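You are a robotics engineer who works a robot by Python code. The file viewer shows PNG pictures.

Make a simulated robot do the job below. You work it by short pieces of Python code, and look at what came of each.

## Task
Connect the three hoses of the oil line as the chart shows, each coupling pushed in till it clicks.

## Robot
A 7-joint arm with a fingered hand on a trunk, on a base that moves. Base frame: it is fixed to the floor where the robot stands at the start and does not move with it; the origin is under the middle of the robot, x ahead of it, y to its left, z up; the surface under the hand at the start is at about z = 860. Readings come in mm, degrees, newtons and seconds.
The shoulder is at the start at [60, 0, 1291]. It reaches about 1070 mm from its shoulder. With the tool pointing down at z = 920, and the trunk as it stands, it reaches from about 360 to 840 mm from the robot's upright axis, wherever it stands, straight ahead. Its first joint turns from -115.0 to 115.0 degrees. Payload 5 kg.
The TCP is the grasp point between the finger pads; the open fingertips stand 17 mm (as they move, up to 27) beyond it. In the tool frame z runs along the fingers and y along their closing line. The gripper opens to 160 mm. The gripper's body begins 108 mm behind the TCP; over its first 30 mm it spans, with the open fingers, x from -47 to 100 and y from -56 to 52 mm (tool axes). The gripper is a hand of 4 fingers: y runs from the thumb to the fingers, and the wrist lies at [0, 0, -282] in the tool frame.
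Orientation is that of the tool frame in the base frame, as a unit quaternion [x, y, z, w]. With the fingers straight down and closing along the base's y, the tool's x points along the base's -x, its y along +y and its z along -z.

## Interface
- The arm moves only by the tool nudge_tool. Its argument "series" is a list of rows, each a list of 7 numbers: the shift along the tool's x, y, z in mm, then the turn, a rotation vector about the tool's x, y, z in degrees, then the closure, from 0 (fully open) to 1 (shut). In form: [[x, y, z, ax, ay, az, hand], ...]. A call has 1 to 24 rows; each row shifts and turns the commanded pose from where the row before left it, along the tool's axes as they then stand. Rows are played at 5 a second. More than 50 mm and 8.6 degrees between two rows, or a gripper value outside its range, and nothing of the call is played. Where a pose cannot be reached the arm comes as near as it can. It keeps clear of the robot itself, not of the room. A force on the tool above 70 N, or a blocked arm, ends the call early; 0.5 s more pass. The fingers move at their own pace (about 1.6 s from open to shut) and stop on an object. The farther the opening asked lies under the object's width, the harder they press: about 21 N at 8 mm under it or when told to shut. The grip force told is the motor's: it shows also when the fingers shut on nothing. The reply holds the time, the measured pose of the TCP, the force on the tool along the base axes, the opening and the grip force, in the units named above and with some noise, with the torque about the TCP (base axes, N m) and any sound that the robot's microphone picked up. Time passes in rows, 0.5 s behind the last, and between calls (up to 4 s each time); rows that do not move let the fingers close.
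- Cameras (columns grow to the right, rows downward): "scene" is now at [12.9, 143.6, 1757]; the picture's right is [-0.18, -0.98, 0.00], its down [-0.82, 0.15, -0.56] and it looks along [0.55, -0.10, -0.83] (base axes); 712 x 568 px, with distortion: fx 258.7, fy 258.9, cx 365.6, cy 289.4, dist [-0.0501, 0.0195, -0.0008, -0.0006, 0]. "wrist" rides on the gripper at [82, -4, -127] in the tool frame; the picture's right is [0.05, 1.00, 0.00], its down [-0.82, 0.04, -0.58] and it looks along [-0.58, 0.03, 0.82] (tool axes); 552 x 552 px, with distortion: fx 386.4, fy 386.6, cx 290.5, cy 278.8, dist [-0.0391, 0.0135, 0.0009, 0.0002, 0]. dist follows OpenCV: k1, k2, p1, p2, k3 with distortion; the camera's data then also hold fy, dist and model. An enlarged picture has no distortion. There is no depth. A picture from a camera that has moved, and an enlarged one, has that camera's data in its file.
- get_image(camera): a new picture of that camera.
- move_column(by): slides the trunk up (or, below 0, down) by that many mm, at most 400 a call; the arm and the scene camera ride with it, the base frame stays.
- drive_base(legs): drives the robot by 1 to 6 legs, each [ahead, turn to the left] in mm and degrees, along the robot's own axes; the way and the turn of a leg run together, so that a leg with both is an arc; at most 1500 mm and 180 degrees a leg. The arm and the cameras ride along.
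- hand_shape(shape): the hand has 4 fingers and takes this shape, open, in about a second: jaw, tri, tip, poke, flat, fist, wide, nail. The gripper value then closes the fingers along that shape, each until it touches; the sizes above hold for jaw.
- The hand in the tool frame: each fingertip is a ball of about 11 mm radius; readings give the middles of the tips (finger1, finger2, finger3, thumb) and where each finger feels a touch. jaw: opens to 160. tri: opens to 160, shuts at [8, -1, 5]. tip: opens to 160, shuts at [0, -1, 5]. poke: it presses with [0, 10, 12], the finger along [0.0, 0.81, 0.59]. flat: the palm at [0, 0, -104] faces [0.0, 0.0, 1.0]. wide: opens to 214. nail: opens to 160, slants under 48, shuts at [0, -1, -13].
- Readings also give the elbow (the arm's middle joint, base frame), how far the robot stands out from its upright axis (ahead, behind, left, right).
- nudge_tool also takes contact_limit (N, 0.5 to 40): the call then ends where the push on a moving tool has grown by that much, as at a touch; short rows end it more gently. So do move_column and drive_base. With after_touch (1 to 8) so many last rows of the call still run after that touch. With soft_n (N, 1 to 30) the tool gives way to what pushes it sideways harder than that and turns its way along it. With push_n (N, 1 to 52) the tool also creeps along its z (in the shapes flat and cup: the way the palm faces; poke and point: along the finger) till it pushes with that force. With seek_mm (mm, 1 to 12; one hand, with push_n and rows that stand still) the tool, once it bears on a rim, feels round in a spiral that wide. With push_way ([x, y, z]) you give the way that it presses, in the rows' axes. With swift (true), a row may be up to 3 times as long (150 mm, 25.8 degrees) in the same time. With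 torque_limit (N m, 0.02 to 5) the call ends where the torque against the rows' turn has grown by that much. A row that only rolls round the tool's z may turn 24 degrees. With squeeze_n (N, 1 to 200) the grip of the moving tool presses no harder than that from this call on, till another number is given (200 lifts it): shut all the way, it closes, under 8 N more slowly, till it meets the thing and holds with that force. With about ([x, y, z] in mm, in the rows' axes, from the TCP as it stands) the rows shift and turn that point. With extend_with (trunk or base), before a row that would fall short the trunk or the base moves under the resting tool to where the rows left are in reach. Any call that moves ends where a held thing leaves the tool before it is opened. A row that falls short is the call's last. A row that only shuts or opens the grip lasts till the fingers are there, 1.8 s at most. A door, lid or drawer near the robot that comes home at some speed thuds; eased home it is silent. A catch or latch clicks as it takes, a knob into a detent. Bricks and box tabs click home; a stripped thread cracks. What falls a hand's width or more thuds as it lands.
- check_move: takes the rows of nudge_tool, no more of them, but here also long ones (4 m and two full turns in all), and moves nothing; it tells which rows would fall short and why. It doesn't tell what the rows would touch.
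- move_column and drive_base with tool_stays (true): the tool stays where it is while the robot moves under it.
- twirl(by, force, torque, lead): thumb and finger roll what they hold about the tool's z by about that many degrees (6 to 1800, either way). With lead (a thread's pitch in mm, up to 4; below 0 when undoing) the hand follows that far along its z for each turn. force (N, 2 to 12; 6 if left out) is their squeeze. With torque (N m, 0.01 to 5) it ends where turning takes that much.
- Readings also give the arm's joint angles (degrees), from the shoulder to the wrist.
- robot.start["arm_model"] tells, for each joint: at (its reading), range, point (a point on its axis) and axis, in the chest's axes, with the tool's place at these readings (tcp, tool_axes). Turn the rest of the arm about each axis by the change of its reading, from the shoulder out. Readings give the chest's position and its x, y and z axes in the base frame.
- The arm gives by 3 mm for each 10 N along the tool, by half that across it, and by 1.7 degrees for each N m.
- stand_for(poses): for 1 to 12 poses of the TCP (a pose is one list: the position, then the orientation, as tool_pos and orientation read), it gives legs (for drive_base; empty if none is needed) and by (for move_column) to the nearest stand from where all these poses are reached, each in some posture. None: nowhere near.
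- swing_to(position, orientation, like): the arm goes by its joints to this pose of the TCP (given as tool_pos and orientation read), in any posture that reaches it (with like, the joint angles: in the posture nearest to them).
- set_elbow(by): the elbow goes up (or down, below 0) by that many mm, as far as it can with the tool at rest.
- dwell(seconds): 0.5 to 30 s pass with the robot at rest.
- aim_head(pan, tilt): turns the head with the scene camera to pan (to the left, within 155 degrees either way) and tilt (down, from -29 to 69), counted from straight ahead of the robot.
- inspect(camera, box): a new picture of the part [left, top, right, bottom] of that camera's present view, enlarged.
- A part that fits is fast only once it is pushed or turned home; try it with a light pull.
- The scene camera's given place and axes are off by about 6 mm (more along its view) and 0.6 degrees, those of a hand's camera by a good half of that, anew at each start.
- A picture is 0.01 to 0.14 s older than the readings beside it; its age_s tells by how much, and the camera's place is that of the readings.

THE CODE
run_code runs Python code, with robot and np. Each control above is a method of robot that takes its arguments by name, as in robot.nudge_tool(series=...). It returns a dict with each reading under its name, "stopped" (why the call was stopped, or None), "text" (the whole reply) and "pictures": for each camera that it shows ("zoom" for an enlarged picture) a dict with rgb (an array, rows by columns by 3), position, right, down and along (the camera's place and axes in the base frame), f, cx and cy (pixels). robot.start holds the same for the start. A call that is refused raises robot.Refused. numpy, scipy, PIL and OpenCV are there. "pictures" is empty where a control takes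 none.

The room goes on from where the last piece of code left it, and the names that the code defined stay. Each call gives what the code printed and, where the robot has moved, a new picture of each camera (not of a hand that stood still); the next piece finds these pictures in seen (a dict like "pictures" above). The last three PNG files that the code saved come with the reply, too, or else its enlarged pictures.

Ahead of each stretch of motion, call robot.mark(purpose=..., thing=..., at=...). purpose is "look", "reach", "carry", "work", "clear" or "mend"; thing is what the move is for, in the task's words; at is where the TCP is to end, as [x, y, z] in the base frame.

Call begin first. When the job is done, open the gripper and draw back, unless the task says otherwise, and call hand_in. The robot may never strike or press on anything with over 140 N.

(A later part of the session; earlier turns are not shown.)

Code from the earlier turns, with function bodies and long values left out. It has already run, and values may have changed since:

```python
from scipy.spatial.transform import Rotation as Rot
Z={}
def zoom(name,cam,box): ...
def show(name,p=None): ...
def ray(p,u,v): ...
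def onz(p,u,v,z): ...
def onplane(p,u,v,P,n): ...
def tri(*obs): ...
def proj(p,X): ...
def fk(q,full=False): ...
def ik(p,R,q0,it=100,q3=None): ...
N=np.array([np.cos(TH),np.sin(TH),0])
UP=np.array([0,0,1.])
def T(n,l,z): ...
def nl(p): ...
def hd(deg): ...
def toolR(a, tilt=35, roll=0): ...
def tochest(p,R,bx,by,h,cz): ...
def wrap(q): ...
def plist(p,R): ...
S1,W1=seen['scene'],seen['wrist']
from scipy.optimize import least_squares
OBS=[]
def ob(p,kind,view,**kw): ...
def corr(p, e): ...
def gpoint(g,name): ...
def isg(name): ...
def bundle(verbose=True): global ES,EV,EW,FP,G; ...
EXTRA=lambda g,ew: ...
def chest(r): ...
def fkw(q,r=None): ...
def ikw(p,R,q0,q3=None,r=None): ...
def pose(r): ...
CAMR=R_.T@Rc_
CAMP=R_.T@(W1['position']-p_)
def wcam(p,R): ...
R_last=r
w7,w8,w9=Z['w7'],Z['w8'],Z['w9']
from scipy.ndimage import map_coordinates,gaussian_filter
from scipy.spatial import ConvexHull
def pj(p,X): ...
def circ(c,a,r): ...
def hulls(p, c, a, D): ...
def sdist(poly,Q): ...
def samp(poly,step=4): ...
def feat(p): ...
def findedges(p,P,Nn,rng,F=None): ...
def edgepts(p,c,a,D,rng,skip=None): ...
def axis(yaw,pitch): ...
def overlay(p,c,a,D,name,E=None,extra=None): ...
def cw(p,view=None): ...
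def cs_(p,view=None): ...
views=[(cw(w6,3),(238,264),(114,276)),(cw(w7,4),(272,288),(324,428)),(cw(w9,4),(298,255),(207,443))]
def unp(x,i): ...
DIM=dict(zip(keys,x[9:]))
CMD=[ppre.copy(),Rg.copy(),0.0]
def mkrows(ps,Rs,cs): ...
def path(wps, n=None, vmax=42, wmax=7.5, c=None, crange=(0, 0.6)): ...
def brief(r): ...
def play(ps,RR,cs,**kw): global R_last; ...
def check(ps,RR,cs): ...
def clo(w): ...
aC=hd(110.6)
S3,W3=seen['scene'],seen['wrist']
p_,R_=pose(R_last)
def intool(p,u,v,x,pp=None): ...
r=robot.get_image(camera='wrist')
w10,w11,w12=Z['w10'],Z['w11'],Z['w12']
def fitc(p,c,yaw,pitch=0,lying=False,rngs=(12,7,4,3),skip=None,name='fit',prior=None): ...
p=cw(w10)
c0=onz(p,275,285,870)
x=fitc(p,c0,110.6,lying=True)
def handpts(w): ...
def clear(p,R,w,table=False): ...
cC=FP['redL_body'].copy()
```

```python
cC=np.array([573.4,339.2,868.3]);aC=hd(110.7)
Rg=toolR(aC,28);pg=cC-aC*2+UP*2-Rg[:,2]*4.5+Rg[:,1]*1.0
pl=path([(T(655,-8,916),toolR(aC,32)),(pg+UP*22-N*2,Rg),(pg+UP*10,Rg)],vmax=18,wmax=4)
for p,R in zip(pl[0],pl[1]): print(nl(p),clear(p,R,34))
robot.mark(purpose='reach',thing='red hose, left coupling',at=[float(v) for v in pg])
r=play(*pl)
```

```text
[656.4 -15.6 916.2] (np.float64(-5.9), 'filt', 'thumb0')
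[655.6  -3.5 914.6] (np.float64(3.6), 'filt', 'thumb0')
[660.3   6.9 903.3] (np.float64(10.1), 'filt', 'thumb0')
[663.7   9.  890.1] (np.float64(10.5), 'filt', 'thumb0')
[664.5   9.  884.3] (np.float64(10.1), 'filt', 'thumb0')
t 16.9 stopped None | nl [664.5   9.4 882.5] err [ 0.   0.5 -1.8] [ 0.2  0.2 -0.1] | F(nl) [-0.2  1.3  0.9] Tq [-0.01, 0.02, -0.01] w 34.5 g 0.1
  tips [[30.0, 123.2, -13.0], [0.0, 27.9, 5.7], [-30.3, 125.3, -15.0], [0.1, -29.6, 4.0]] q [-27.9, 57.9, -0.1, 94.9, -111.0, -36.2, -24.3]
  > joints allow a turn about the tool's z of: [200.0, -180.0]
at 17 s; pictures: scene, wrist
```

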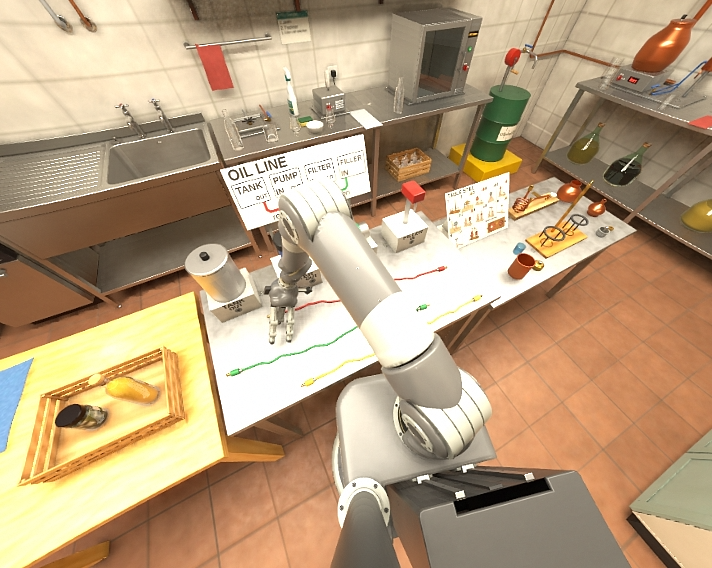

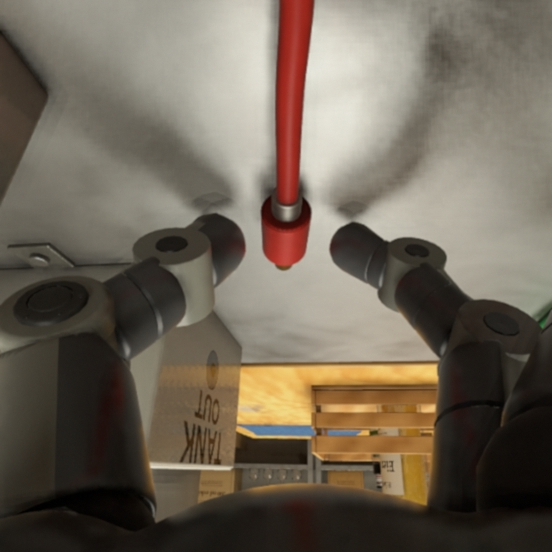

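```python
W4=seen['wrist']
w13=zoom('w13','wrist',[240,185,332,277]);w14=zoom('w14','wrist',[185,140,395,350])
p=cw(w13);x=fitc(p,cC,110.7,lying=True)
p_,R_=pose(R_last);print('in tool',R_.T@(x[:3]-p_))
p=cw(w14)
def ball(p,X,r=11):
    d=X-p['position'];D=np.linalg.norm(d);d/=D
    return pj(p,circ(X-d*r*r/D,d,r*np.sqrt(1-r*r/D/D)))
tips=np.array(R_last['fingertips'])
overlay(p,None,None,None,'balls',extra=[ball(p,p_+R_@tips[1]),ball(p,p_+R_@tips[3])])
print(R_.T@(W4['position']-p_))
```

```text
fit [574.7 338.6 867.9] nl [666.9  11.7 867.9] yaw/pitch [110.2  -0. ] med 0.69 {'body': 214, 'tip': 36, 'fer': 51}
in tool [ 4.6 -2.1 14.1]
[  82.7   -5.1 -128. ]
at 17 s; pictures: fit.png, balls.png
```

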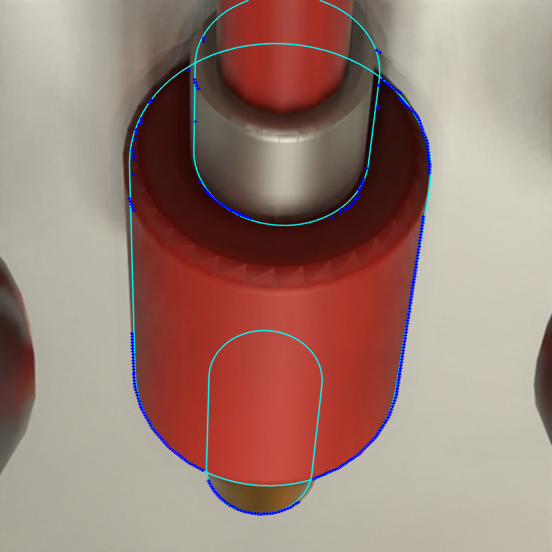

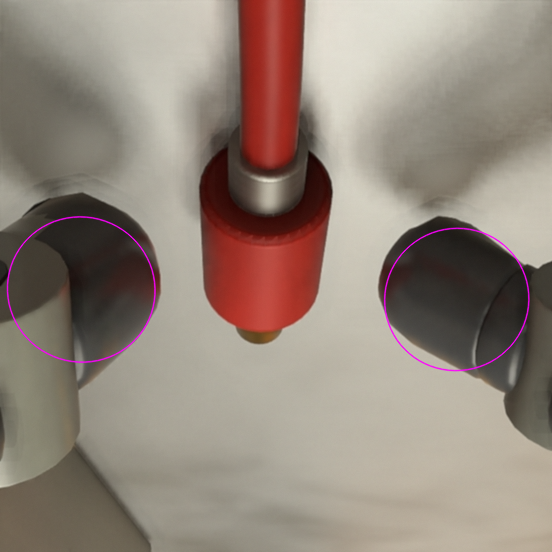

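```python
p0=CMD[0]+CMD[1][:,1]*-0.6
ps=[p0-UP*d for d in (4,7,9,11,13)]
r=play(np.array(ps),np.array([CMD[1]]*5),[CMD[2]]*5,contact_limit=2.5)
p_,R_=pose(r);tips=np.array(r['fingertips'])
print('ball bottoms',(p_+R_@tips[1])[2]-11,(p_+R_@tips[3])[2]-13,(p_+R_@tips[0])[2]-11)
```

```text
t 18.0 stopped stopped in row 3: the force on the tool changed by as much as was asked; the commanded pose now lies on the row's line, as far along as the tool got | nl [665.    9.5 880.8] err [-0.1  0.6  9.5] [ 0.2 -0.1 -0.3] | F(nl) [ 0.3 -0.1  1.8] Tq [0.0, -0.05, 0.02] w 32.6 g 0.0
  tips [[30.0, 123.2, -13.0], [0.0, 27.9, 5.7], [-30.3, 125.3, -15.0], [0.6, -28.8, 3.8]] q [-27.9, 58.2, 0.0, 94.8, -110.8, -35.9, -24.7]
  > touch: [-, -, -, [7.7, -32.2, 18.8]]
  > joints allow a turn about the tool's z of: [200.0, -180.0]
  > stopped in row 3: the force on the tool changed by as much as was asked; the commanded pose now lies on the row's line, as far along as the tool got
ball bottoms 864.6979836295069 864.2475156865532 866.7460406598666
at 18 s; pictures: scene, wrist
```

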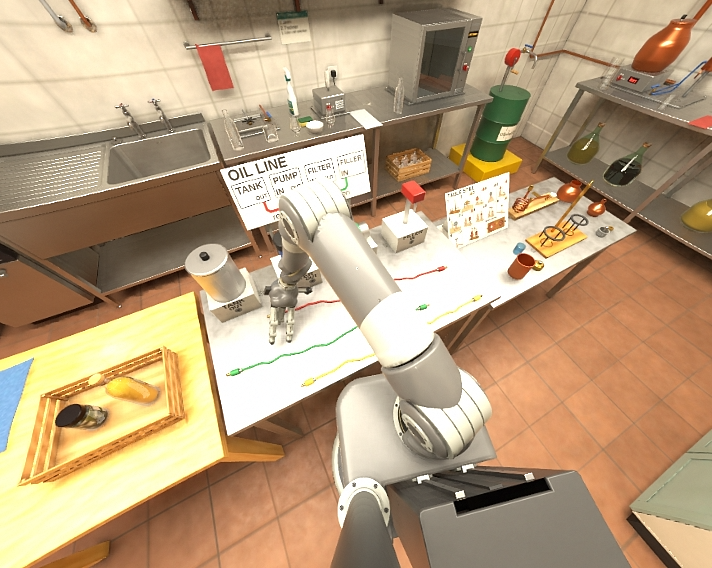

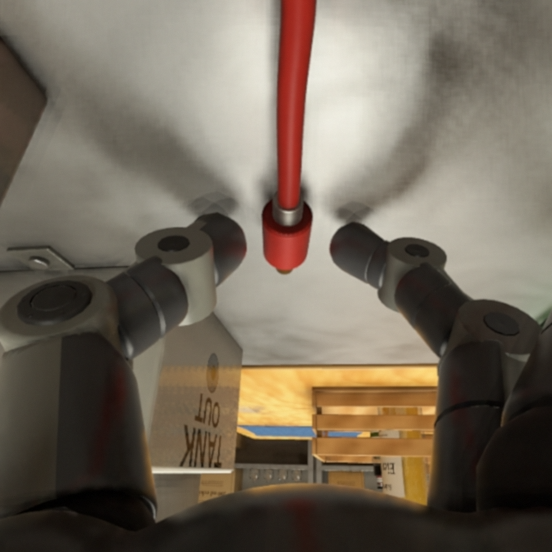

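```python
CMD[1]=Rg.copy()
r=robot.nudge_tool(series=[[0,0,0,0,0,0,1.0],[0,0,0,0,0,0,1.0]]);R_last=r;CMD[2]=1.0;brief(r)
w15=zoom('w15','wrist',[225,180,345,300])
```

```text
t 19.5 stopped None | nl [663.4   8.4 881.7] err [-1.5 -1.1  0.9] [ 0.2  0.  -0.2] | F(nl) [0.5 0.7 1.7] Tq [-0.01, -0.03, 0.0] w 14.1 g 9.7
  tips [[29.8, 113.0, -5.0], [0.1, 16.7, 5.8], [-30.2, 114.3, -8.2], [0.7, -18.8, 3.9]] q [-27.8, 58.2, 0.1, 95.0, -110.8, -35.8, -24.9]
  > mean force: [0.28, 0.09, 1.65]
  > touch: [[35.2, 113.3, 4.3], [0.6, 8.7, 7.1], -, [1.7, -11.1, 7.7]]
  > joints allow a turn about the tool's z of: [200.0, -180.0]
at 20 s; pictures: scene, wrist, 047_zoom.png
```

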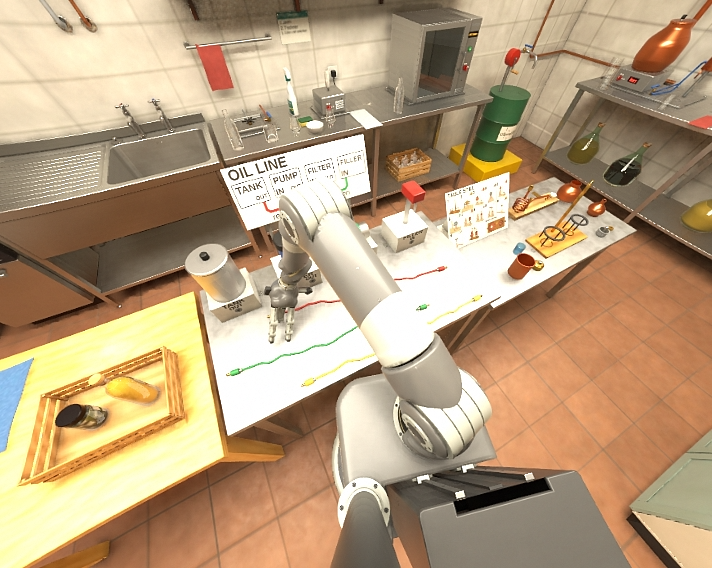

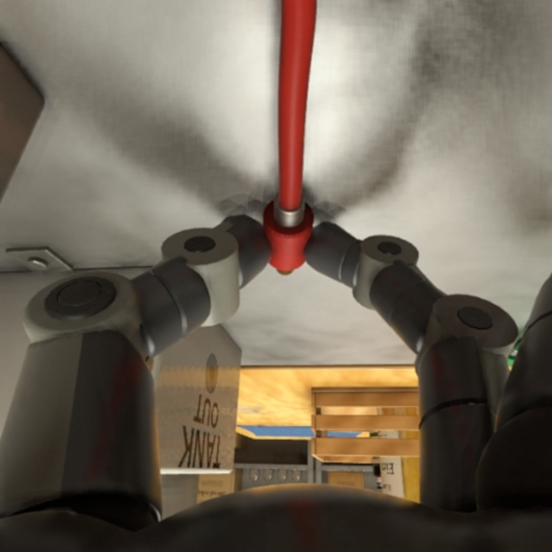

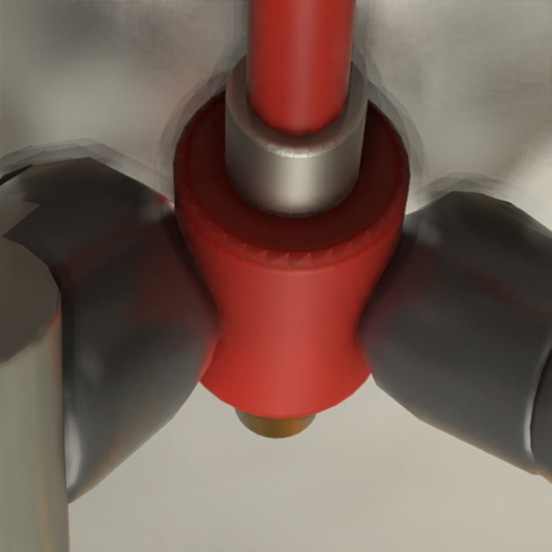

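```python
def handpts(w):
    h=w/2;k=(w-34)/2;f=np.clip((34-w)/20,0,1)
    ch=[[(0,-42,-102),(0,-69-0.55*k,-45.5),(0,-47-0.9*k,-11.6),(0,-13-h,4)],[(0,38,-106),(0,58.5+0.55*k,-47.6),(0,45.7+0.9*k,-8.7),(0,11+h,5.5)]]
    for x_ in (30,-30): ch.append([(x_,38,-106),(x_,82-3*f,-62+3*f),(x_,110-7*f,-34+6*f),(x_,124-12*f,-15+9*f)])
    P=[];nm=[]
    for c,n_ in zip(ch,['thumb','f2','f1','f3']):
        c=np.array(c,float)
        for i in range(3):
            for t in np.linspace(0,1,8): P.append(np.r_[c[i]+(c[i+1]-c[i])*t,11 if i==2 and t>0.5 and n_!='thumb' else 13]);nm.append(n_+str(i))
    for x_ in (-35,0,35):
        for y_ in (-42,0,40):
            for z_ in (-116,-155): P.append([x_,y_,z_,14]);nm.append('palm')
    P.append([82,-4,-127,26]);nm.append('cam');P.append([0,0,-220,50]);nm.append('wrist');P.append([0,0,-282,55]);nm.append('wrist')
    return np.array(P),nm
p_,R_=pose(R_last);ct=R_.T@(np.array([574.3,338.7,870])-p_);print(ct)
NOSE=DIM['Lb']/2+DIM['Lt']
Ri=toolR(N,28);port=gpoint(G,'tankOut')
ppi=port-N*(NOSE+25)-Ri@ct
pl=path([(CMD[0]+UP*22-N*4,Rg),(T(640,60,918),toolR(hd(72),28)),(ppi,Ri)],vmax=30,wmax=7)
for p,R in zip(pl[0],pl[1]): print(nl(p),clear(p,R,15),nl(p+R@ct+R@(Rg.T@aC)*NOSE))
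check(*pl)
```

```text
[ 2.  -2.6 12.2]
[662.    9.5 899.2] (np.float64(14.3), 'filt', 'thumb0') [669.7  42.2 887.5]
[657.3  11.1 907.2] (np.float64(16.9), 'filt', 'thumb0') [668.   43.  895.4]
[652.3  17.3 911.5] (np.float64(22.6), 'filt', 'thumb0') [666.7  47.8 899.8]
[647.6  26.8 914.6] (np.float64(32.3), 'filt', 'thumb0') [665.4  55.3 902.9]
[643.6  38.2 916.6] (np.float64(44.0), 'filt', 'thumb0') [664.7  64.4 904.9]
[640.9  49.9 917.7] (np.float64(55.6), 'tank', 'thumb1') [664.9  73.5 906. ]
[640.   60.7 918. ] (np.float64(56.8), 'tank', 'thumb1') [666.6  81.2 906.3]
[640.9  71.  917.8] (np.float64(57.7), 'tank', 'thumb1') [669.8  88.2 906.1]
[643.3  81.7 917.3] (np.float64(58.3), 'tank', 'thumb2') [674.1  95.4 905.6]
[647.3  92.9 916.4] (np.float64(58.3), 'tank', 'thumb2') [679.4 102.9 904.7]
[652.7 104.6 914.9] (np.float64(55.2), 'tank', 'thumb2') [685.7 110.8 903.2]
[659.5 116.7 912.7] (np.float64(50.7), 'tank', 'thumb2') [693.  118.9 901. ]
[665.9 126.7 910.4] (np.float64(43.3), 'tank', 'f32') [699.5 125.8 898.7]
[669.4 131.8 909. ] (np.float64(38.5), 'tank', 'f32') [702.9 129.3 897.3]
every row is in reach
fingertips at the last pose, as now bent (base frame): [[437.0, 528.0, 899.0], [513.0, 459.0, 903.0], [481.0, 555.0, 929.0], [529.0, 428.0, 905.0]]
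at 20 s; pictures: scene, wrist
```

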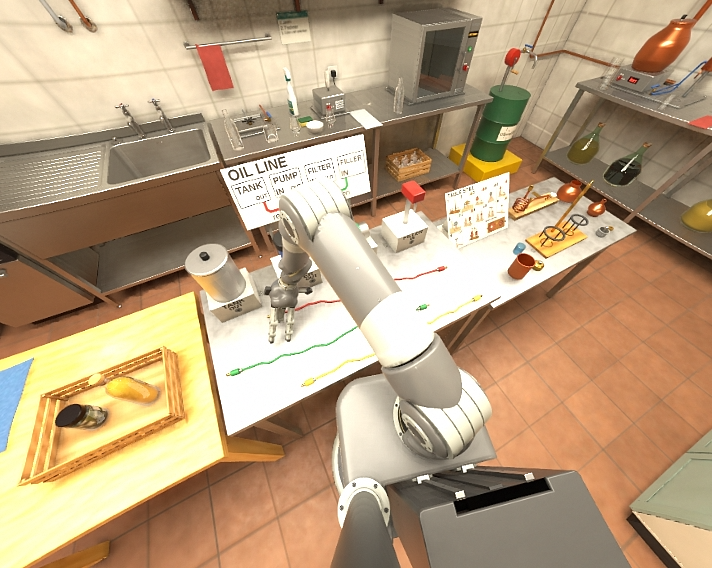

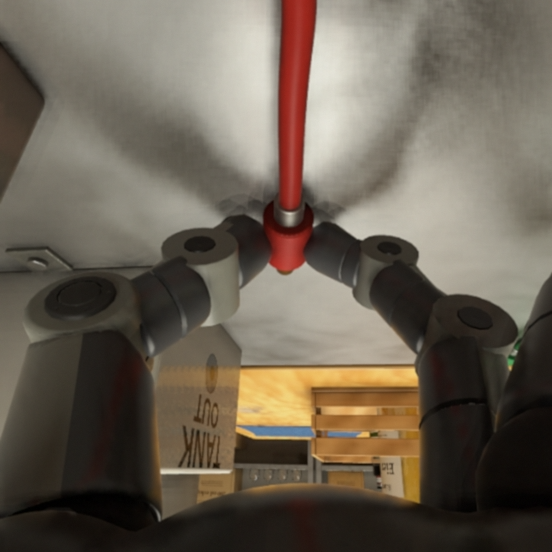

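```python
robot.mark(purpose='carry',thing='red hose coupling to TANK OUT',at=[float(v) for v in ppi])
r=play(*pl)
w16=zoom('w16','wrist',[225,185,345,305]);w17=zoom('w17','wrist',[235,255,335,355])
```

```text
t 22.9 stopped None | nl [670.3 130.6 908.3] err [ 0.9 -1.3 -0.7] [0.1 0.1 0.3] | F(nl) [ 0.  -0.1 -0.3] Tq [-0.01, 0.01, 0.01] w 14.4 g 9.8
  tips [[30.1, 94.3, 5.4], [0.0, 15.0, 5.7], [-29.7, 93.4, 5.1], [0.7, -18.8, 3.9]] q [-70.4, 57.6, -19.6, 94.6, -20.7, 11.0, -30.5]
  > touch: [-, [1.1, 8.2, 8.1], -, [2.9, -9.9, 7.5]]
  > joints allow a turn about the tool's z of: [290.0, -180.0]
at 23 s; pictures: scene, wrist, 052_zoom.png, 053_zoom.png
```

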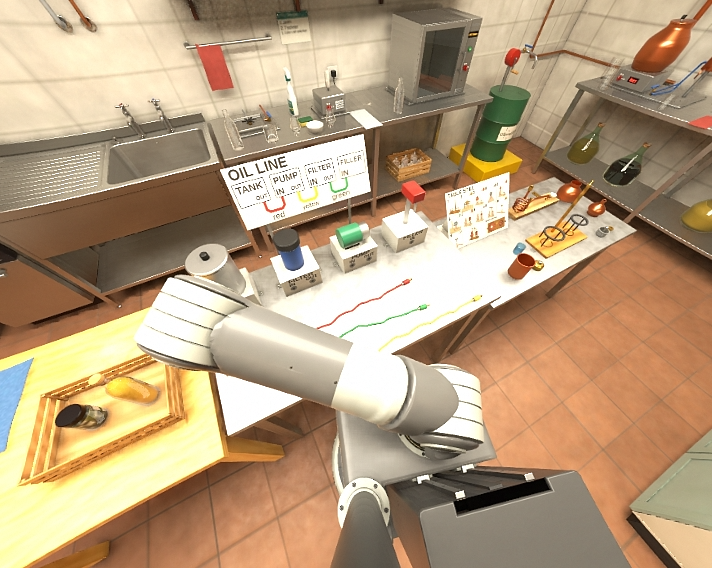

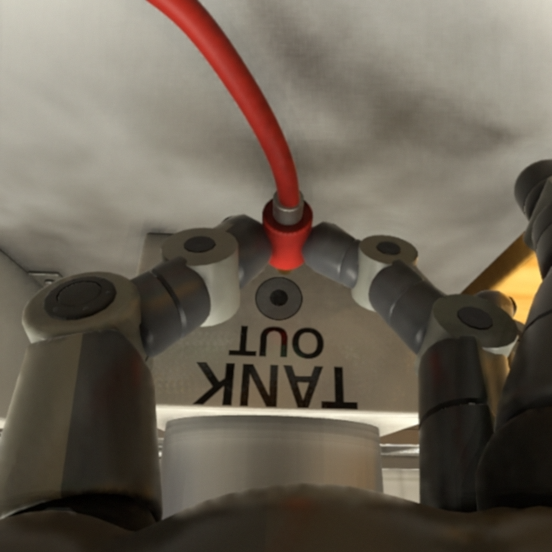

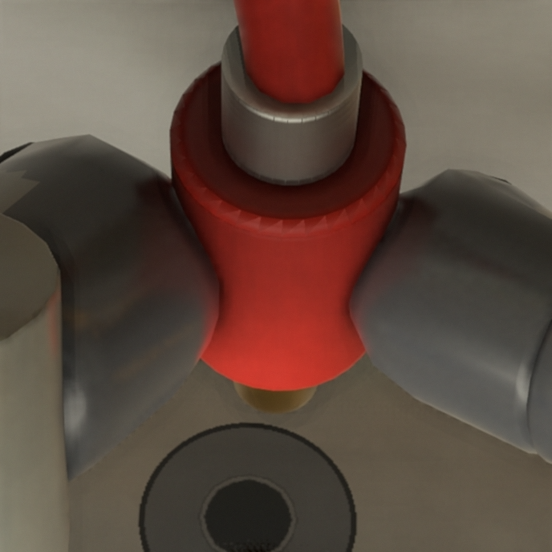

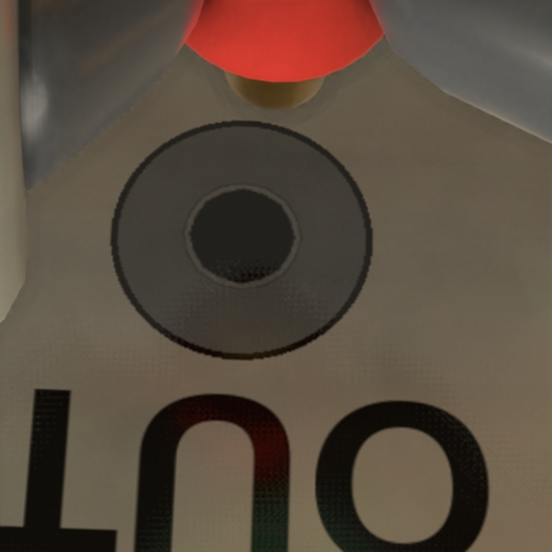

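```python
W5=seen['wrist'];p_,R_=pose(R_last)
t=robot.check_move(series=[[0,0,0,0,0,0,1]]);print(t['text'])
import re,json
tp=np.array(json.loads(t['text'].split('(base frame): ')[1].split('\n')[0]));print((tp-p_)@R_)
pp1=(np.array([665.7,-182.7,1282.6]),Rot.from_quat([-0.107,0.994,0,0.001]).as_matrix())
print('K2',intool(W1,533,264,12,pp1),'K1',intool(W1,546,337,12,pp1))
def skipf(p,r=None):
    r=r or R_last;p0,R0=pose(r);tp=np.array(r['fingertips'])
    B=[ball(p,p0+R0@tp[1],13),ball(p,p0+R0@tp[3],15)]
    B=[b[ConvexHull(b).vertices] for b in B]
    return lambda P,k:(sdist(B[0],P)<0)|(sdist(B[1],P)<0)
p=cw(w16)
x=fitc(p,p_+R_@ct,29.5,0,rngs=(20,12,7,4,3),skip=skipf(p))
print('in tool',R_.T@(x[:3]-p_))
def fitport(p,c0,RO=None,rngs=(25,12,6,3),name='port',skip=None):
    n_=hd(G['th']);l_=np.cross(UP,n_);x=np.array([0,0,0,RO or 12.5])
    im=gaussian_filter(p['rgb'].astype(float).mean(2),1.2)
    def cen(x): return c0+x[0]*n_+x[1]*l_+x[2]*UP
    for rng in rngs:
        h=pj(p,circ(cen(x),n_,x[3]));h=h[ConvexHull(h).vertices];P,Nn=samp(h,4)
        ts=np.arange(-rng,rng+.01,.25);X=P[:,None]+ts[None,:,None]*Nn[:,None]
        V=map_coordinates(im,[X[...,1],X[...,0]],order=1,mode='nearest');g=np.gradient(V,axis=1)
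        i=g.argmax(1);Q=P+Nn*ts[i][:,None];ok=(i>0)&(i<len(ts)-1)&(Q.min(1)>2)&(Q.max(1)<im.shape[0]-3)
        if skip is not None: ok&=~skip(P,'')
        Q=Q[ok]
        def res(x):
            h=pj(p,circ(cen(x),n_,x[3]));h=h[ConvexHull(h).vertices]
            return np.r_[sdist(h,Q),[(x[0]*10) if RO is None else (x[3]-RO)*100]*20]
        so=least_squares(res,x,loss='cauchy',f_scale=max(1,rng/5));x=so.x
    overlay(p,None,None,None,name,{'q':Q},[pj(p,circ(cen(x),n_,x[3]))])
    print('port',cen(x),'nl',nl(cen(x)),'shift',x[:3],'R',round(x[3],2),'med',np.median(np.abs(so.fun)).round(2),len(Q))
    return cen(x),x[3]
p=cw(w17);c0=onplane(p,242,237,port,N)
pc,RO=fitport(p,c0)
```

```text
every row is in reach
fingertips at the last pose, as now bent (base frame): [[451.0, 514.0, 890.0], [513.0, 458.0, 903.0], [497.0, 540.0, 918.0], [529.0, 428.0, 905.0]]
[[ 30.1  94.8   5. ]
 [  0.9  15.4   5.6]
 [-29.7  94.6   5. ]
 [  0.8 -18.6   3.3]]
K2 [ 12.   85.5 -14.5] K1 [ 12.   69.  -52.7]
fit [517.7 440.3 900. ] nl [667.4 128.3 900. ] yaw/pitch [28.3 -2.9] med 0.8 {'body': 38, 'tip': 11, 'fer': 74}
in tool [ 6.4 -2.3  6. ]
port [570.6 469.7 898.5] nl [727.9 127.8 898.5] shift [ 0.  -0.  -0.1] R 12.64 med 0.24 197
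at 23 s; pictures: scene, wrist, fit.png, port.png
```

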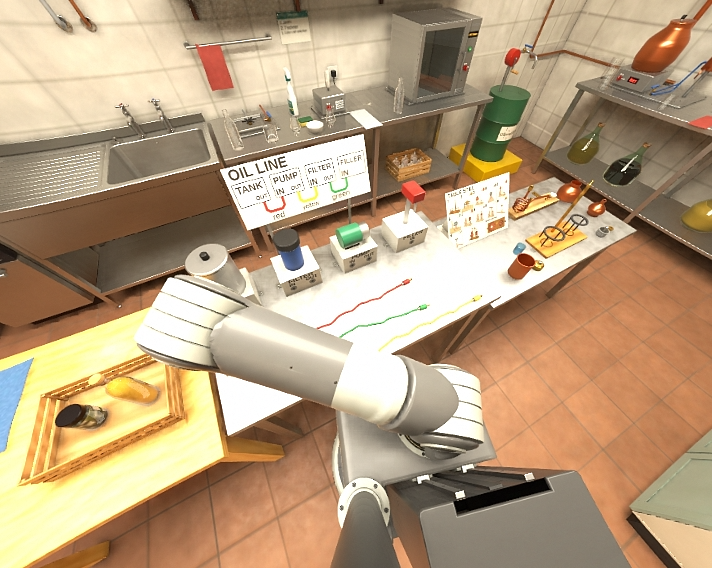

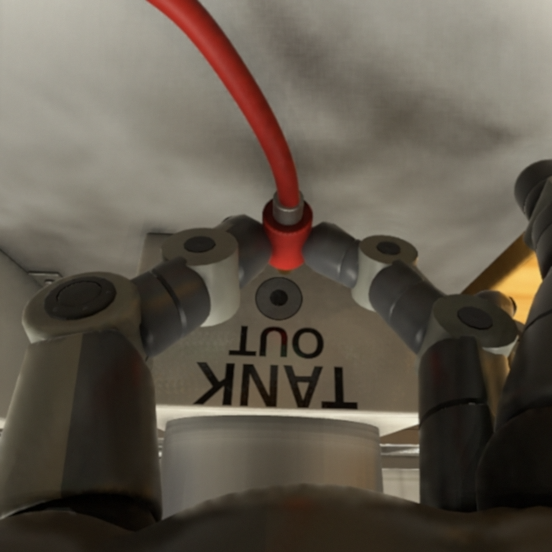

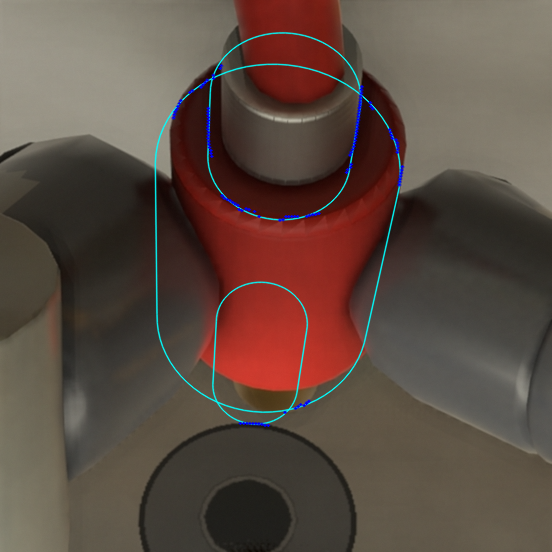

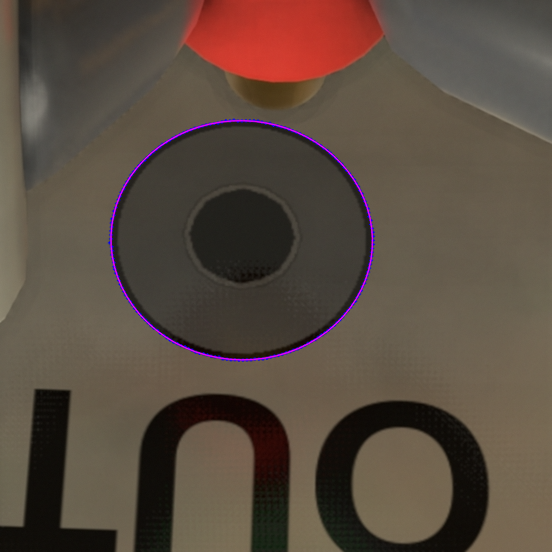

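```python
def initc(p,pts,c,yaw,pitch=0,lying=False):
    x0=np.r_[c,yaw,pitch]
    def res(x):
        H=hulls(p,x[:3],axis(x[3],x[4]),DIM)
        return np.concatenate([sdist(H[k],np.array(Q,float)) for k,Q in pts.items()]+[(x[3:]-x0[3:])*[0.1,3 if lying else 0.1],(x[:3]-x0[:3])*0.05])
    return least_squares(res,x0).x
p=cw(w13);xi=initc(p,{'body':[(124,160),(134,385),(431,160),(397,400),(265,486)],'tip':[(262,514)],'fer':[(190,130),(285,226),(378,90)]},cC,110.7,lying=True)
x13=fitc(p,xi[:3],xi[3],0,lying=True,rngs=(4,3,3),name='f13')
OBS.append((w13,'w',6,'redL_body',*proj(p,x13[:3])))
ob(W4,'w',6,tankOut=(212.5,369.5),filt_bl=(47,96))
OBS.append((w17,'w',7,'tankOut',*proj(cw(w17),pc)))
w18=zoom('w18','wrist',[120,200,440,520]);w19=zoom('w19','wrist',[130,205,222,297])
p=cw(w16);xi=initc(p,{'body':[(171,150),(406,145),(283,390),(215,368),(360,358),(200,78),(385,92)],'tip':[(274,412),(243,400),(308,400)],'fer':[(222,110),(290,184),(360,100)]},p_+R_@ct,29.5)
x16=fitc(p,xi[:3],xi[3],xi[4],rngs=(4,3,3),skip=skipf(p),name='f16');print(R_.T@(x16[:3]-p_))
show('w18')
```

```text
fit [575.3 337.3 868.7] nl [666.9  10.3 868.7] yaw/pitch [110.7  -0. ] med 0.36 {'body': 287, 'tip': 43, 'fer': 156}
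fit [521.4 443.8 894.5] nl [672.4 129.5 894.5] yaw/pitch [30.1  0.7] med 0.37 {'body': 82, 'tip': 32, 'fer': 127}
[ 4.6 -1.1 13.2]
at 23 s; pictures: f13.png, f16.png, w18.png
```

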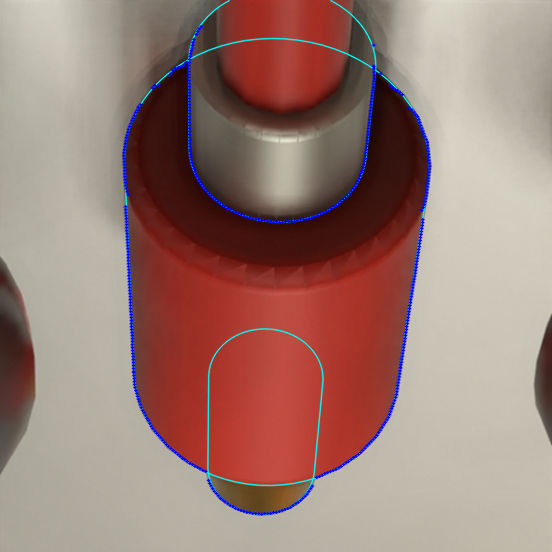

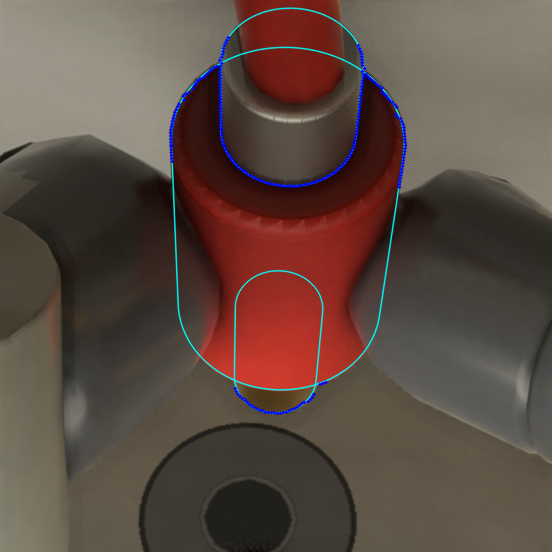

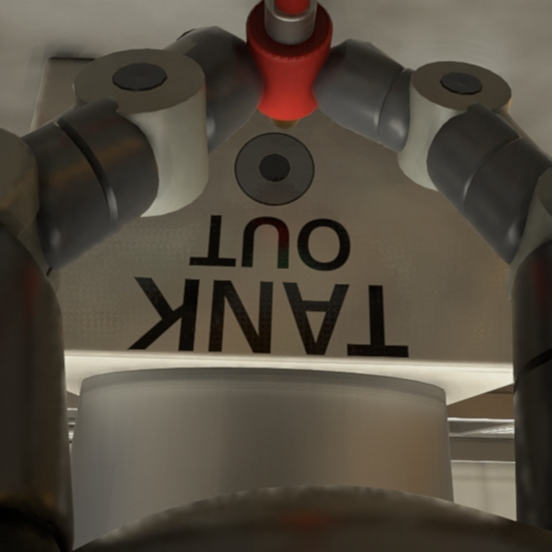

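```python
ob(w18,'w',7,tank_br=(48,58))
p14=Z['w14']
def EXTRA(g,ew):
    o=[(g['zt']-860.4)/0.7]
    q=corr(p14,ew);Rc=np.column_stack([p14['right'],p14['down'],p14['along']]);Rt=Rc@CAMR.T;pt=p14['position']-Rt@[81.5,-5,-128.4]
    o+=list((pj(q,pt+Rt@[0.2,27.9,5.7])[0]-[451,289])/5)+list((pj(q,pt+Rt@[0.3,-29.6,3.9])[0]-[73,280])/5)
    return o
s=bundle()
def handpts(w,held=None):
    held=(w<22) if held is None else held
    h=w/2;k=(w-34)/2
    ch=[[(0,-42,-102),(0,-69-0.55*k,-45.5),(0,-47-0.9*k,-11.6),(0,-13-h,4)],[(0,38,-106),(0,58.5+0.55*k,-47.6),(0,45.7+0.9*k,-8.7),(0,11+h,5.5)]]
    for x_ in (30,-30): ch.append([(x_,38,-106),(x_,71.3,-54),(x_,89.3,-16.3),(x_,94.6,5)] if held else [(x_,38,-106),(x_,82,-62),(x_,110,-34),(x_,124,-15)])
    P=[];nm=[]
    for c,n_ in zip(ch,['thumb','f2','f1','f3']):
        c=np.array(c,float)
        for i in range(3):
            for t in np.linspace(0,1,10): P.append(np.r_[c[i]+(c[i+1]-c[i])*t,13 if n_=='thumb' else (12 if i==0 else 11)]);nm.append(n_+str(i))
    for x_ in (-35,0,35):
        for y_ in (-42,0,40):
            for z_ in (-116,-155): P.append([x_,y_,z_,14]);nm.append('palm')
    P.append([82,-4,-127,26]);nm.append('cam');P.append([0,0,-220,50]);nm.append('wrist');P.append([0,0,-282,55]);nm.append('wrist')
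    return np.array(P),nm
p=cw(w16);x16=fitc(p,x16[:3],x16[3],x16[4],rngs=(4,3),skip=skipf(p),name=None) if False else None
p=cw(w16);xi=initc(p,{'body':[(171,150),(406,145),(283,390),(215,368),(360,358),(200,78),(385,92)],'tip':[(274,412),(243,400),(308,400)],'fer':[(222,110),(290,184),(360,100)]},p_+R_@ct,29.5)
x16=fitc(p,xi[:3],xi[3],xi[4],rngs=(4,3,3),skip=skipf(p),name=None);ct=R_.T@(x16[:3]-p_);print(ct)
p=cw(w13);xi=initc(p,{'body':[(124,160),(134,385),(431,160),(397,400),(265,486)],'tip':[(262,514)],'fer':[(190,130),(285,226),(378,90)]},cC,110.7,lying=True)
x13=fitc(p,xi[:3],xi[3],0,lying=True,rngs=(4,3,3),name=None)
p=cw(w17);pc,RO=fitport(p,onplane(p,242,237,gpoint(G,'tankOut'),N),name=None)
for k in ['tankOut','pumpOut','filtOut','fillerIn']:
  print(k)
  for roll in [-12,-9,-6,0,25,35,40,45,50]:
    Ri=toolR(N,28,roll);pi_=gpoint(G,k)-N*14-Ri@ct
    HP,nm=handpts(14);X=HP[:,:3]@Ri.T+pi_;d=X[:,2]-HP[:,3]-860.4
    cl=clear(pi_,Ri,14);Xs=[i for i in range(len(nm)) if nm[i][:2] in('f1','f3')]
    print('  ',roll,cl,'table',round(d.min(),1),nm[d.argmin()])
```

```text
rms 0.6048175311650341
{'th': (np.float64(29.37), np.float64(0.15)), 'zt': (np.float64(860.04), np.float64(0.56)), 'w': (np.float64(157.08), np.float64(0.38)), 'd': (np.float64(138.58), np.float64(0.6)), 'h': (np.float64(97.16), np.float64(0.39)), 'ph': (np.float64(38.26), np.float64(0.27)), 'po': (np.float64(40.22), np.float64(0.14)), 'n_tank': (np.float64(728.54), np.float64(0.64)), 'n_filt': (np.float64(728.24), np.float64(0.65)), 'n_pump': (np.float64(728.42), np.float64(0.99)), 'n_filler': (np.float64(728.37), np.float64(1.26)), 'l_tank': (np.float64(129.4), np.float64(1.72)), 'l_filt': (np.float64(-130.45), np.float64(1.68)), 'l_pump': (np.float64(-390.36), np.float64(1.69)), 'l_filler': (np.float64(-650.09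), np.float64(1.89))}
ES [-1.95, 0.85, 1.71, -0.03, 0.53, -0.17] EW [1.65, 2.48, 0.43, 0.02, -0.08, 0.22] [0.58, 0.55, 0.8, 0.08, 0.12, 0.11]
redL_body [573.7 338.8 868.2] [666.1  12.4 868.2]
redL_tip [561.8 365.9 870. ] [669.2  41.8 870. ]
redR_body [ 826.9 -336.5  870.1] [ 554.  -700.1  870.1]
redR_tip [ 837.6 -364.9  869.8] [ 549.4 -730.   869.8]
fit [520.8 443.6 895.3] nl [671.7 129.7 895.3] yaw/pitch [29.9  0.6] med 0.37 {'body': 81, 'tip': 32, 'fer': 127}
[ 4.8 -0.9 12.1]
fit [575.4 336.7 869.5] nl [666.6   9.6 869.5] yaw/pitch [110.5  -0.1] med 0.35 {'body': 287, 'tip': 43, 'fer': 156}
port [571.4 470.1 898.6] nl [728.8 127.8 898.6] shift [ 0.  -0.  -0.1] R 12.74 med 0.25 197
tankOut
   -12 (np.float64(0.5), 'tank', 'thumb2') table 1.6 f12
   -9 (np.float64(0.5), 'tank', 'thumb2') table 6.5 f12
   -6 (np.float64(-1.0), 'tank', 'f31') table 11.4 f12
   0 (np.float64(-5.1), 'tank', 'f31') table 21.4 f12
   25 (np.float64(-9.0), 'tank', 'f32') table 25.4 thumb2
   35 (np.float64(0.5), 'tank', 'thumb2') table 21.7 thumb2
   40 (np.float64(-1.0), 'tank', 'f31') table 18.9 thumb1
   45 (np.float64(-4.6), 'tank', 'f32') table 15.1 thumb1
   50 (np.float64(-8.6), 'tank', 'f32') table 11.1 thumb0
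pumpOut
   -12 (np.float64(-24.2), 'pump', 'f32') table 1.6 f12
   -9 (np.float64(-24.2), 'pump', 'f32') table 6.5 f12
   -6 (np.float64(-24.2), 'pump', 'f32') table 11.4 f12
   0 (np.float64(-24.2), 'pump', 'f32') table 21.4 f12
   25 (np.float64(-9.0), 'pump', 'f32') table 25.4 thumb2
   35 (np.float64(-11.6), 'pump', 'f32') table 21.7 thumb2
   40 (np.float64(-14.0), 'pump', 'f32') table 18.9 thumb1
   45 (np.float64(-15.9), 'pump', 'f32') table 15.1 thumb1
   50 (np.float64(-16.9), 'pump', 'f32') table 11.1 thumb0
filtOut
   -12 (np.float64(-24.2), 'filt', 'f32') table 1.6 f12
   -9 (np.float64(-24.2), 'filt', 'f32') table 6.5 f12
   -6 (np.float64(-24.2), 'filt', 'f32') table 11.4 f12
   0 (np.float64(-24.2), 'filt', 'f32') table 21.4 f12
   25 (np.float64(-9.0), 'filt', 'f32') table 25.4 thumb2
   35 (np.float64(0.5), 'filt', 'thumb2') table 21.7 thumb2
   40 (np.float64(0.5), 'filt', 'thumb2') table 18.9 thumb1
   45 (np.float64(0.1), 'filt', 'f32') table 15.1 thumb1
   50 (np.float64(-0.9), 'filt', 'f32') table 11.1 thumb0
fillerIn
   -12 (np.float64(0.5), 'filler', 'thumb2') table 1.6 f12
   -9 (np.float64(0.5), 'filler', 'thumb2') table 6.5 f12
   -6 (np.float64(-1.0), 'filler', 'f31') table 11.4 f12
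   0 (np.float64(-5.1), 'filler', 'f31') table 21.4 f12
   25 (np.float64(-9.0), 'filler', 'f32') table 25.4 thumb2
   35 (np.float64(0.5), 'filler', 'thumb2') table 21.7 thumb2
   40 (np.float64(0.5), 'filler', 'thumb2') table 18.9 thumb1
   45 (np.float64(0.5), 'filler', 'thumb2') table 15.1 thumb1
   50 (np.float64(0.5), 'filler', 'thumb2') table 11.1 thumb0
at 23 s; pictures: none, as the robot has not moved
```

```python
def NN(): return hd(G['th'])
def aligned(c,a,port,gap,droll=0,base=None):
    # commanded pose that puts the held coupling (middle c, axis a, as measured now) on the port's line, nose 'gap' before the face
    n_=NN();v=np.cross(a,n_);dR=Rot.from_rotvec(v/ (np.linalg.norm(v)+1e-12)*np.arcsin(np.linalg.norm(v))).as_matrix()
    dR=Rot.from_rotvec(n_*np.radians(droll)).as_matrix()@dR
    cn=port-n_*(NOSE+gap);p0,R0=base or CMD[:2]
    return cn+dR@(p0-c),dR@R0
pa,Ra=aligned(x16[:3],axis(*x16[3:]),pc,7,-8)
pl=path([(pa,Ra)],n=3)
robot.mark(purpose='work',thing='red hose coupling into TANK OUT',at=[float(v) for v in pa+NN()*22])
r=play(*pl)
PORTM={'tankOut':pc}
def cam_tool(p):
    Rc=np.column_stack([p['right'],p['down'],p['along']]);return p['position'],Rc
def carry(x,pold,pnew):
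    # a pose held in the hand, carried from one picture's camera to another's
    o0,R0=cam_tool(pold);o1,R1=cam_tool(pnew);dR=R1@R0.T;a=dR@axis(*x[3:])
    return np.r_[o1+dR@(x[:3]-o0),np.degrees(np.arctan2(a[1],a[0])),np.degrees(np.arcsin(a[2]/np.linalg.norm(a)))]
def skipf(p,r=None):
    r=r or R_last;p0,R0=pose(r);tp=np.array(r['fingertips'])
    B=[ball(p,p0+R0@tp[1],12.3),ball(p,p0+R0@tp[3],14.3)]
    B=[b[ConvexHull(b).vertices] for b in B]
    return lambda P,k:(sdist(B[0],P)<0)|(sdist(B[1],P)<0)
def skipport(p,x):
    H=hulls(p,x[:3],axis(*x[3:]),DIM);f=skipf(p)
    return lambda P,k:f(P,k)|(sdist(H['body'],P)<6)|(sdist(H['tip'],P)<6)
def report(x,port):
    a=axis(*x[3:]);nose=x[:3]+a*NOSE;n_=NN();d=nose-port
    print('nose rel port (ahead,left,up)',np.round([d@n_,d@np.cross(UP,n_),d[2]],2).tolist(),'yaw err',round(x[3]-G['th'],2),'pitch',round(x[4],2))
w20=zoom('w20','wrist',[222,185,352,315]);p=cw(w20);xi=carry(x16,cw(w16),p)
x20=fitc(p,xi[:3],xi[3],xi[4],rngs=(6,4,3),skip=skipf(p),name='fit')
pc2,_=fitport(p,pc,rngs=(12,6,3),skip=skipport(p,x20));report(x20,pc2)
```

```text
t 23.7 stopped stopped in row 2: the held thing left the tool; the commanded pose is now the measured one | nl [672.4 131.2 907.7] err [-17.8  -0.7  -4.2] [6.6 3.1 0.7] | F(nl) [0.2 0.5 0.2] Tq [-0.02, 0.02, -0.03] w 0.0 g 4.7
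  tips [[29.9, 123.6, -13.9], [0.0, 8.9, 5.9], [-30.1, 122.9, -14.1], [-0.3, -12.9, 4.9]] q [-70.6, 58.0, -19.8, 93.6, -21.0, 12.4, -30.7]
  > joints allow a turn about the tool's z of: [280.0, -180.0]
  > stopped in row 2: the held thing left the tool; the commanded pose is now the measured one
fit [458.  408.2 949.3] nl [599.6 129.7 949.3] yaw/pitch [ 37.3 -24.7] med 0.96 {'body': 21, 'tip': 0, 'fer': 4}
port [572.3 468.6 882.8] nl [728.8 126.1 882.8] shift [ -0.   -1.7 -15.8] R 26.74 med 0.46 46
nose rel port (ahead,left,up) [-102.7, 7.06, 54.2] yaw err 7.95 pitch -24.68
at 24 s; pictures: scene, wrist, fit.png, port.png
```

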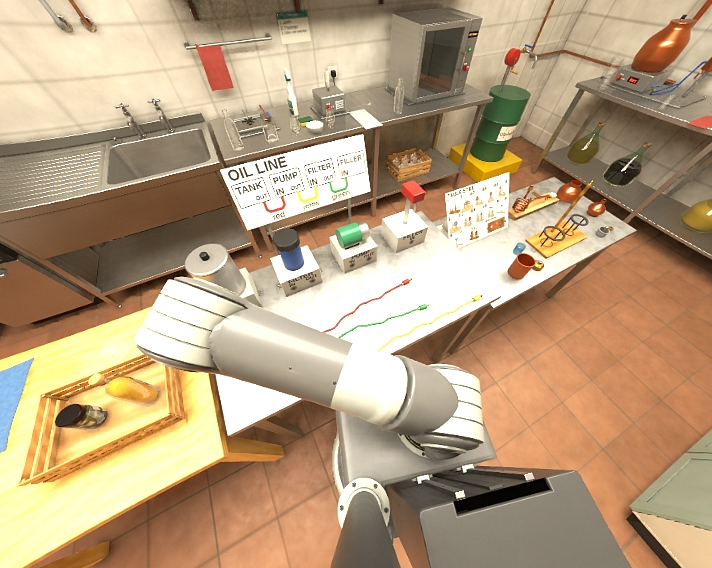

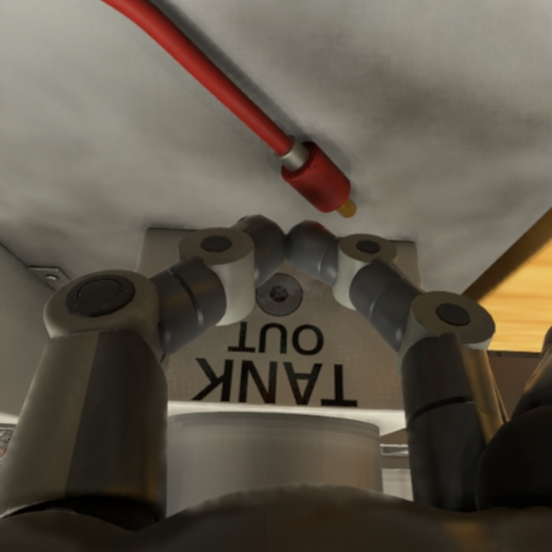

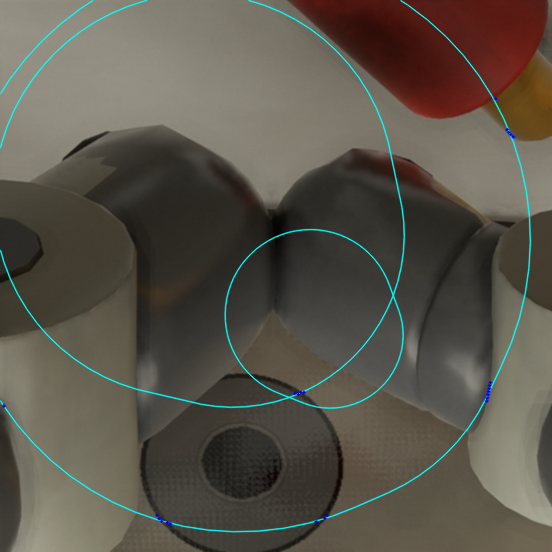

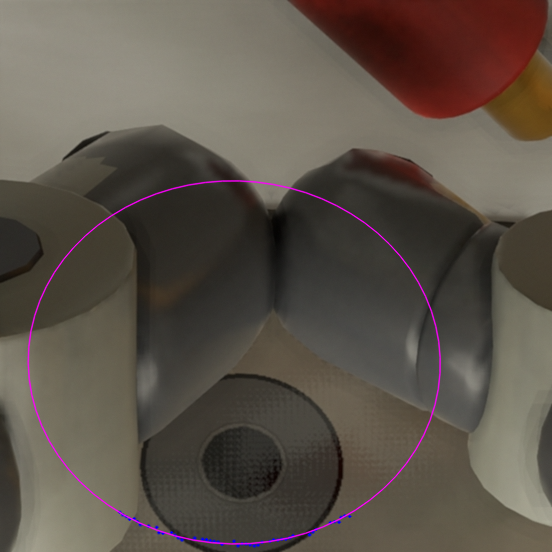

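```python
w21=zoom('w21','wrist',[265,125,375,235]);show('w21')
p=cw(w21);print(nl(onz(p,255,255,870)),nl(onz(p,410,425,870)))
```

```text
[667.9 141.2 870. ] [690.3 158.4 870. ]
at 24 s; pictures: w21.png
```

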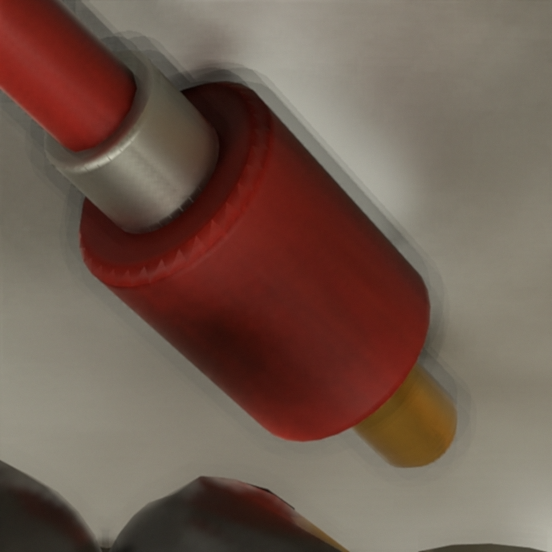

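```python
pts={'body':[(80,240),(105,285),(270,432),(300,441),(375,410),(430,320),(410,270),(260,97),(220,82)],'tip':[(410,467),(457,415),(375,450),(440,388)],'fer':[(48,145),(100,212),(150,233),(218,150),(175,88)]}
xi=initc(p,pts,onz(p,255,255,870),67,lying=True)
x21=fitc(p,xi[:3],xi[3],0,lying=True,rngs=(4,3,3))
print(clear(*pose(R_last),160))
robot.mark(purpose='mend',thing='red hose, left coupling (slipped out)',at=[float(v) for v in x21[:3]])
r=robot.hand_shape(shape='nail');R_last=r;CMD[2]=0.0;brief(r)
```

```text
fit [513.7 453.5 869.4] nl [670.4 141.7 869.4] yaw/pitch [69.3 -0.2] med 0.22 {'body': 268, 'tip': 71, 'fer': 108}
(np.float64(42.4), 'tank', 'thumb2')
t 24.6 stopped None | nl [671.5 129.8 907.2] err [-0.9 -1.4 -0.5] [0. 0. 0.] | F(nl) [-0.1 -0.6 -0.4] Tq [0.0, 0.0, 0.01] w 159.5 g 0.2
  tips [[29.9, 123.6, -13.9], [-0.2, 86.6, 7.3], [-29.9, 124.0, -15.9], [0.2, -88.1, 5.6]] q [-70.6, 58.0, -19.8, 93.7, -21.0, 12.4, -30.7]
at 25 s; pictures: scene, wrist, fit.png
```

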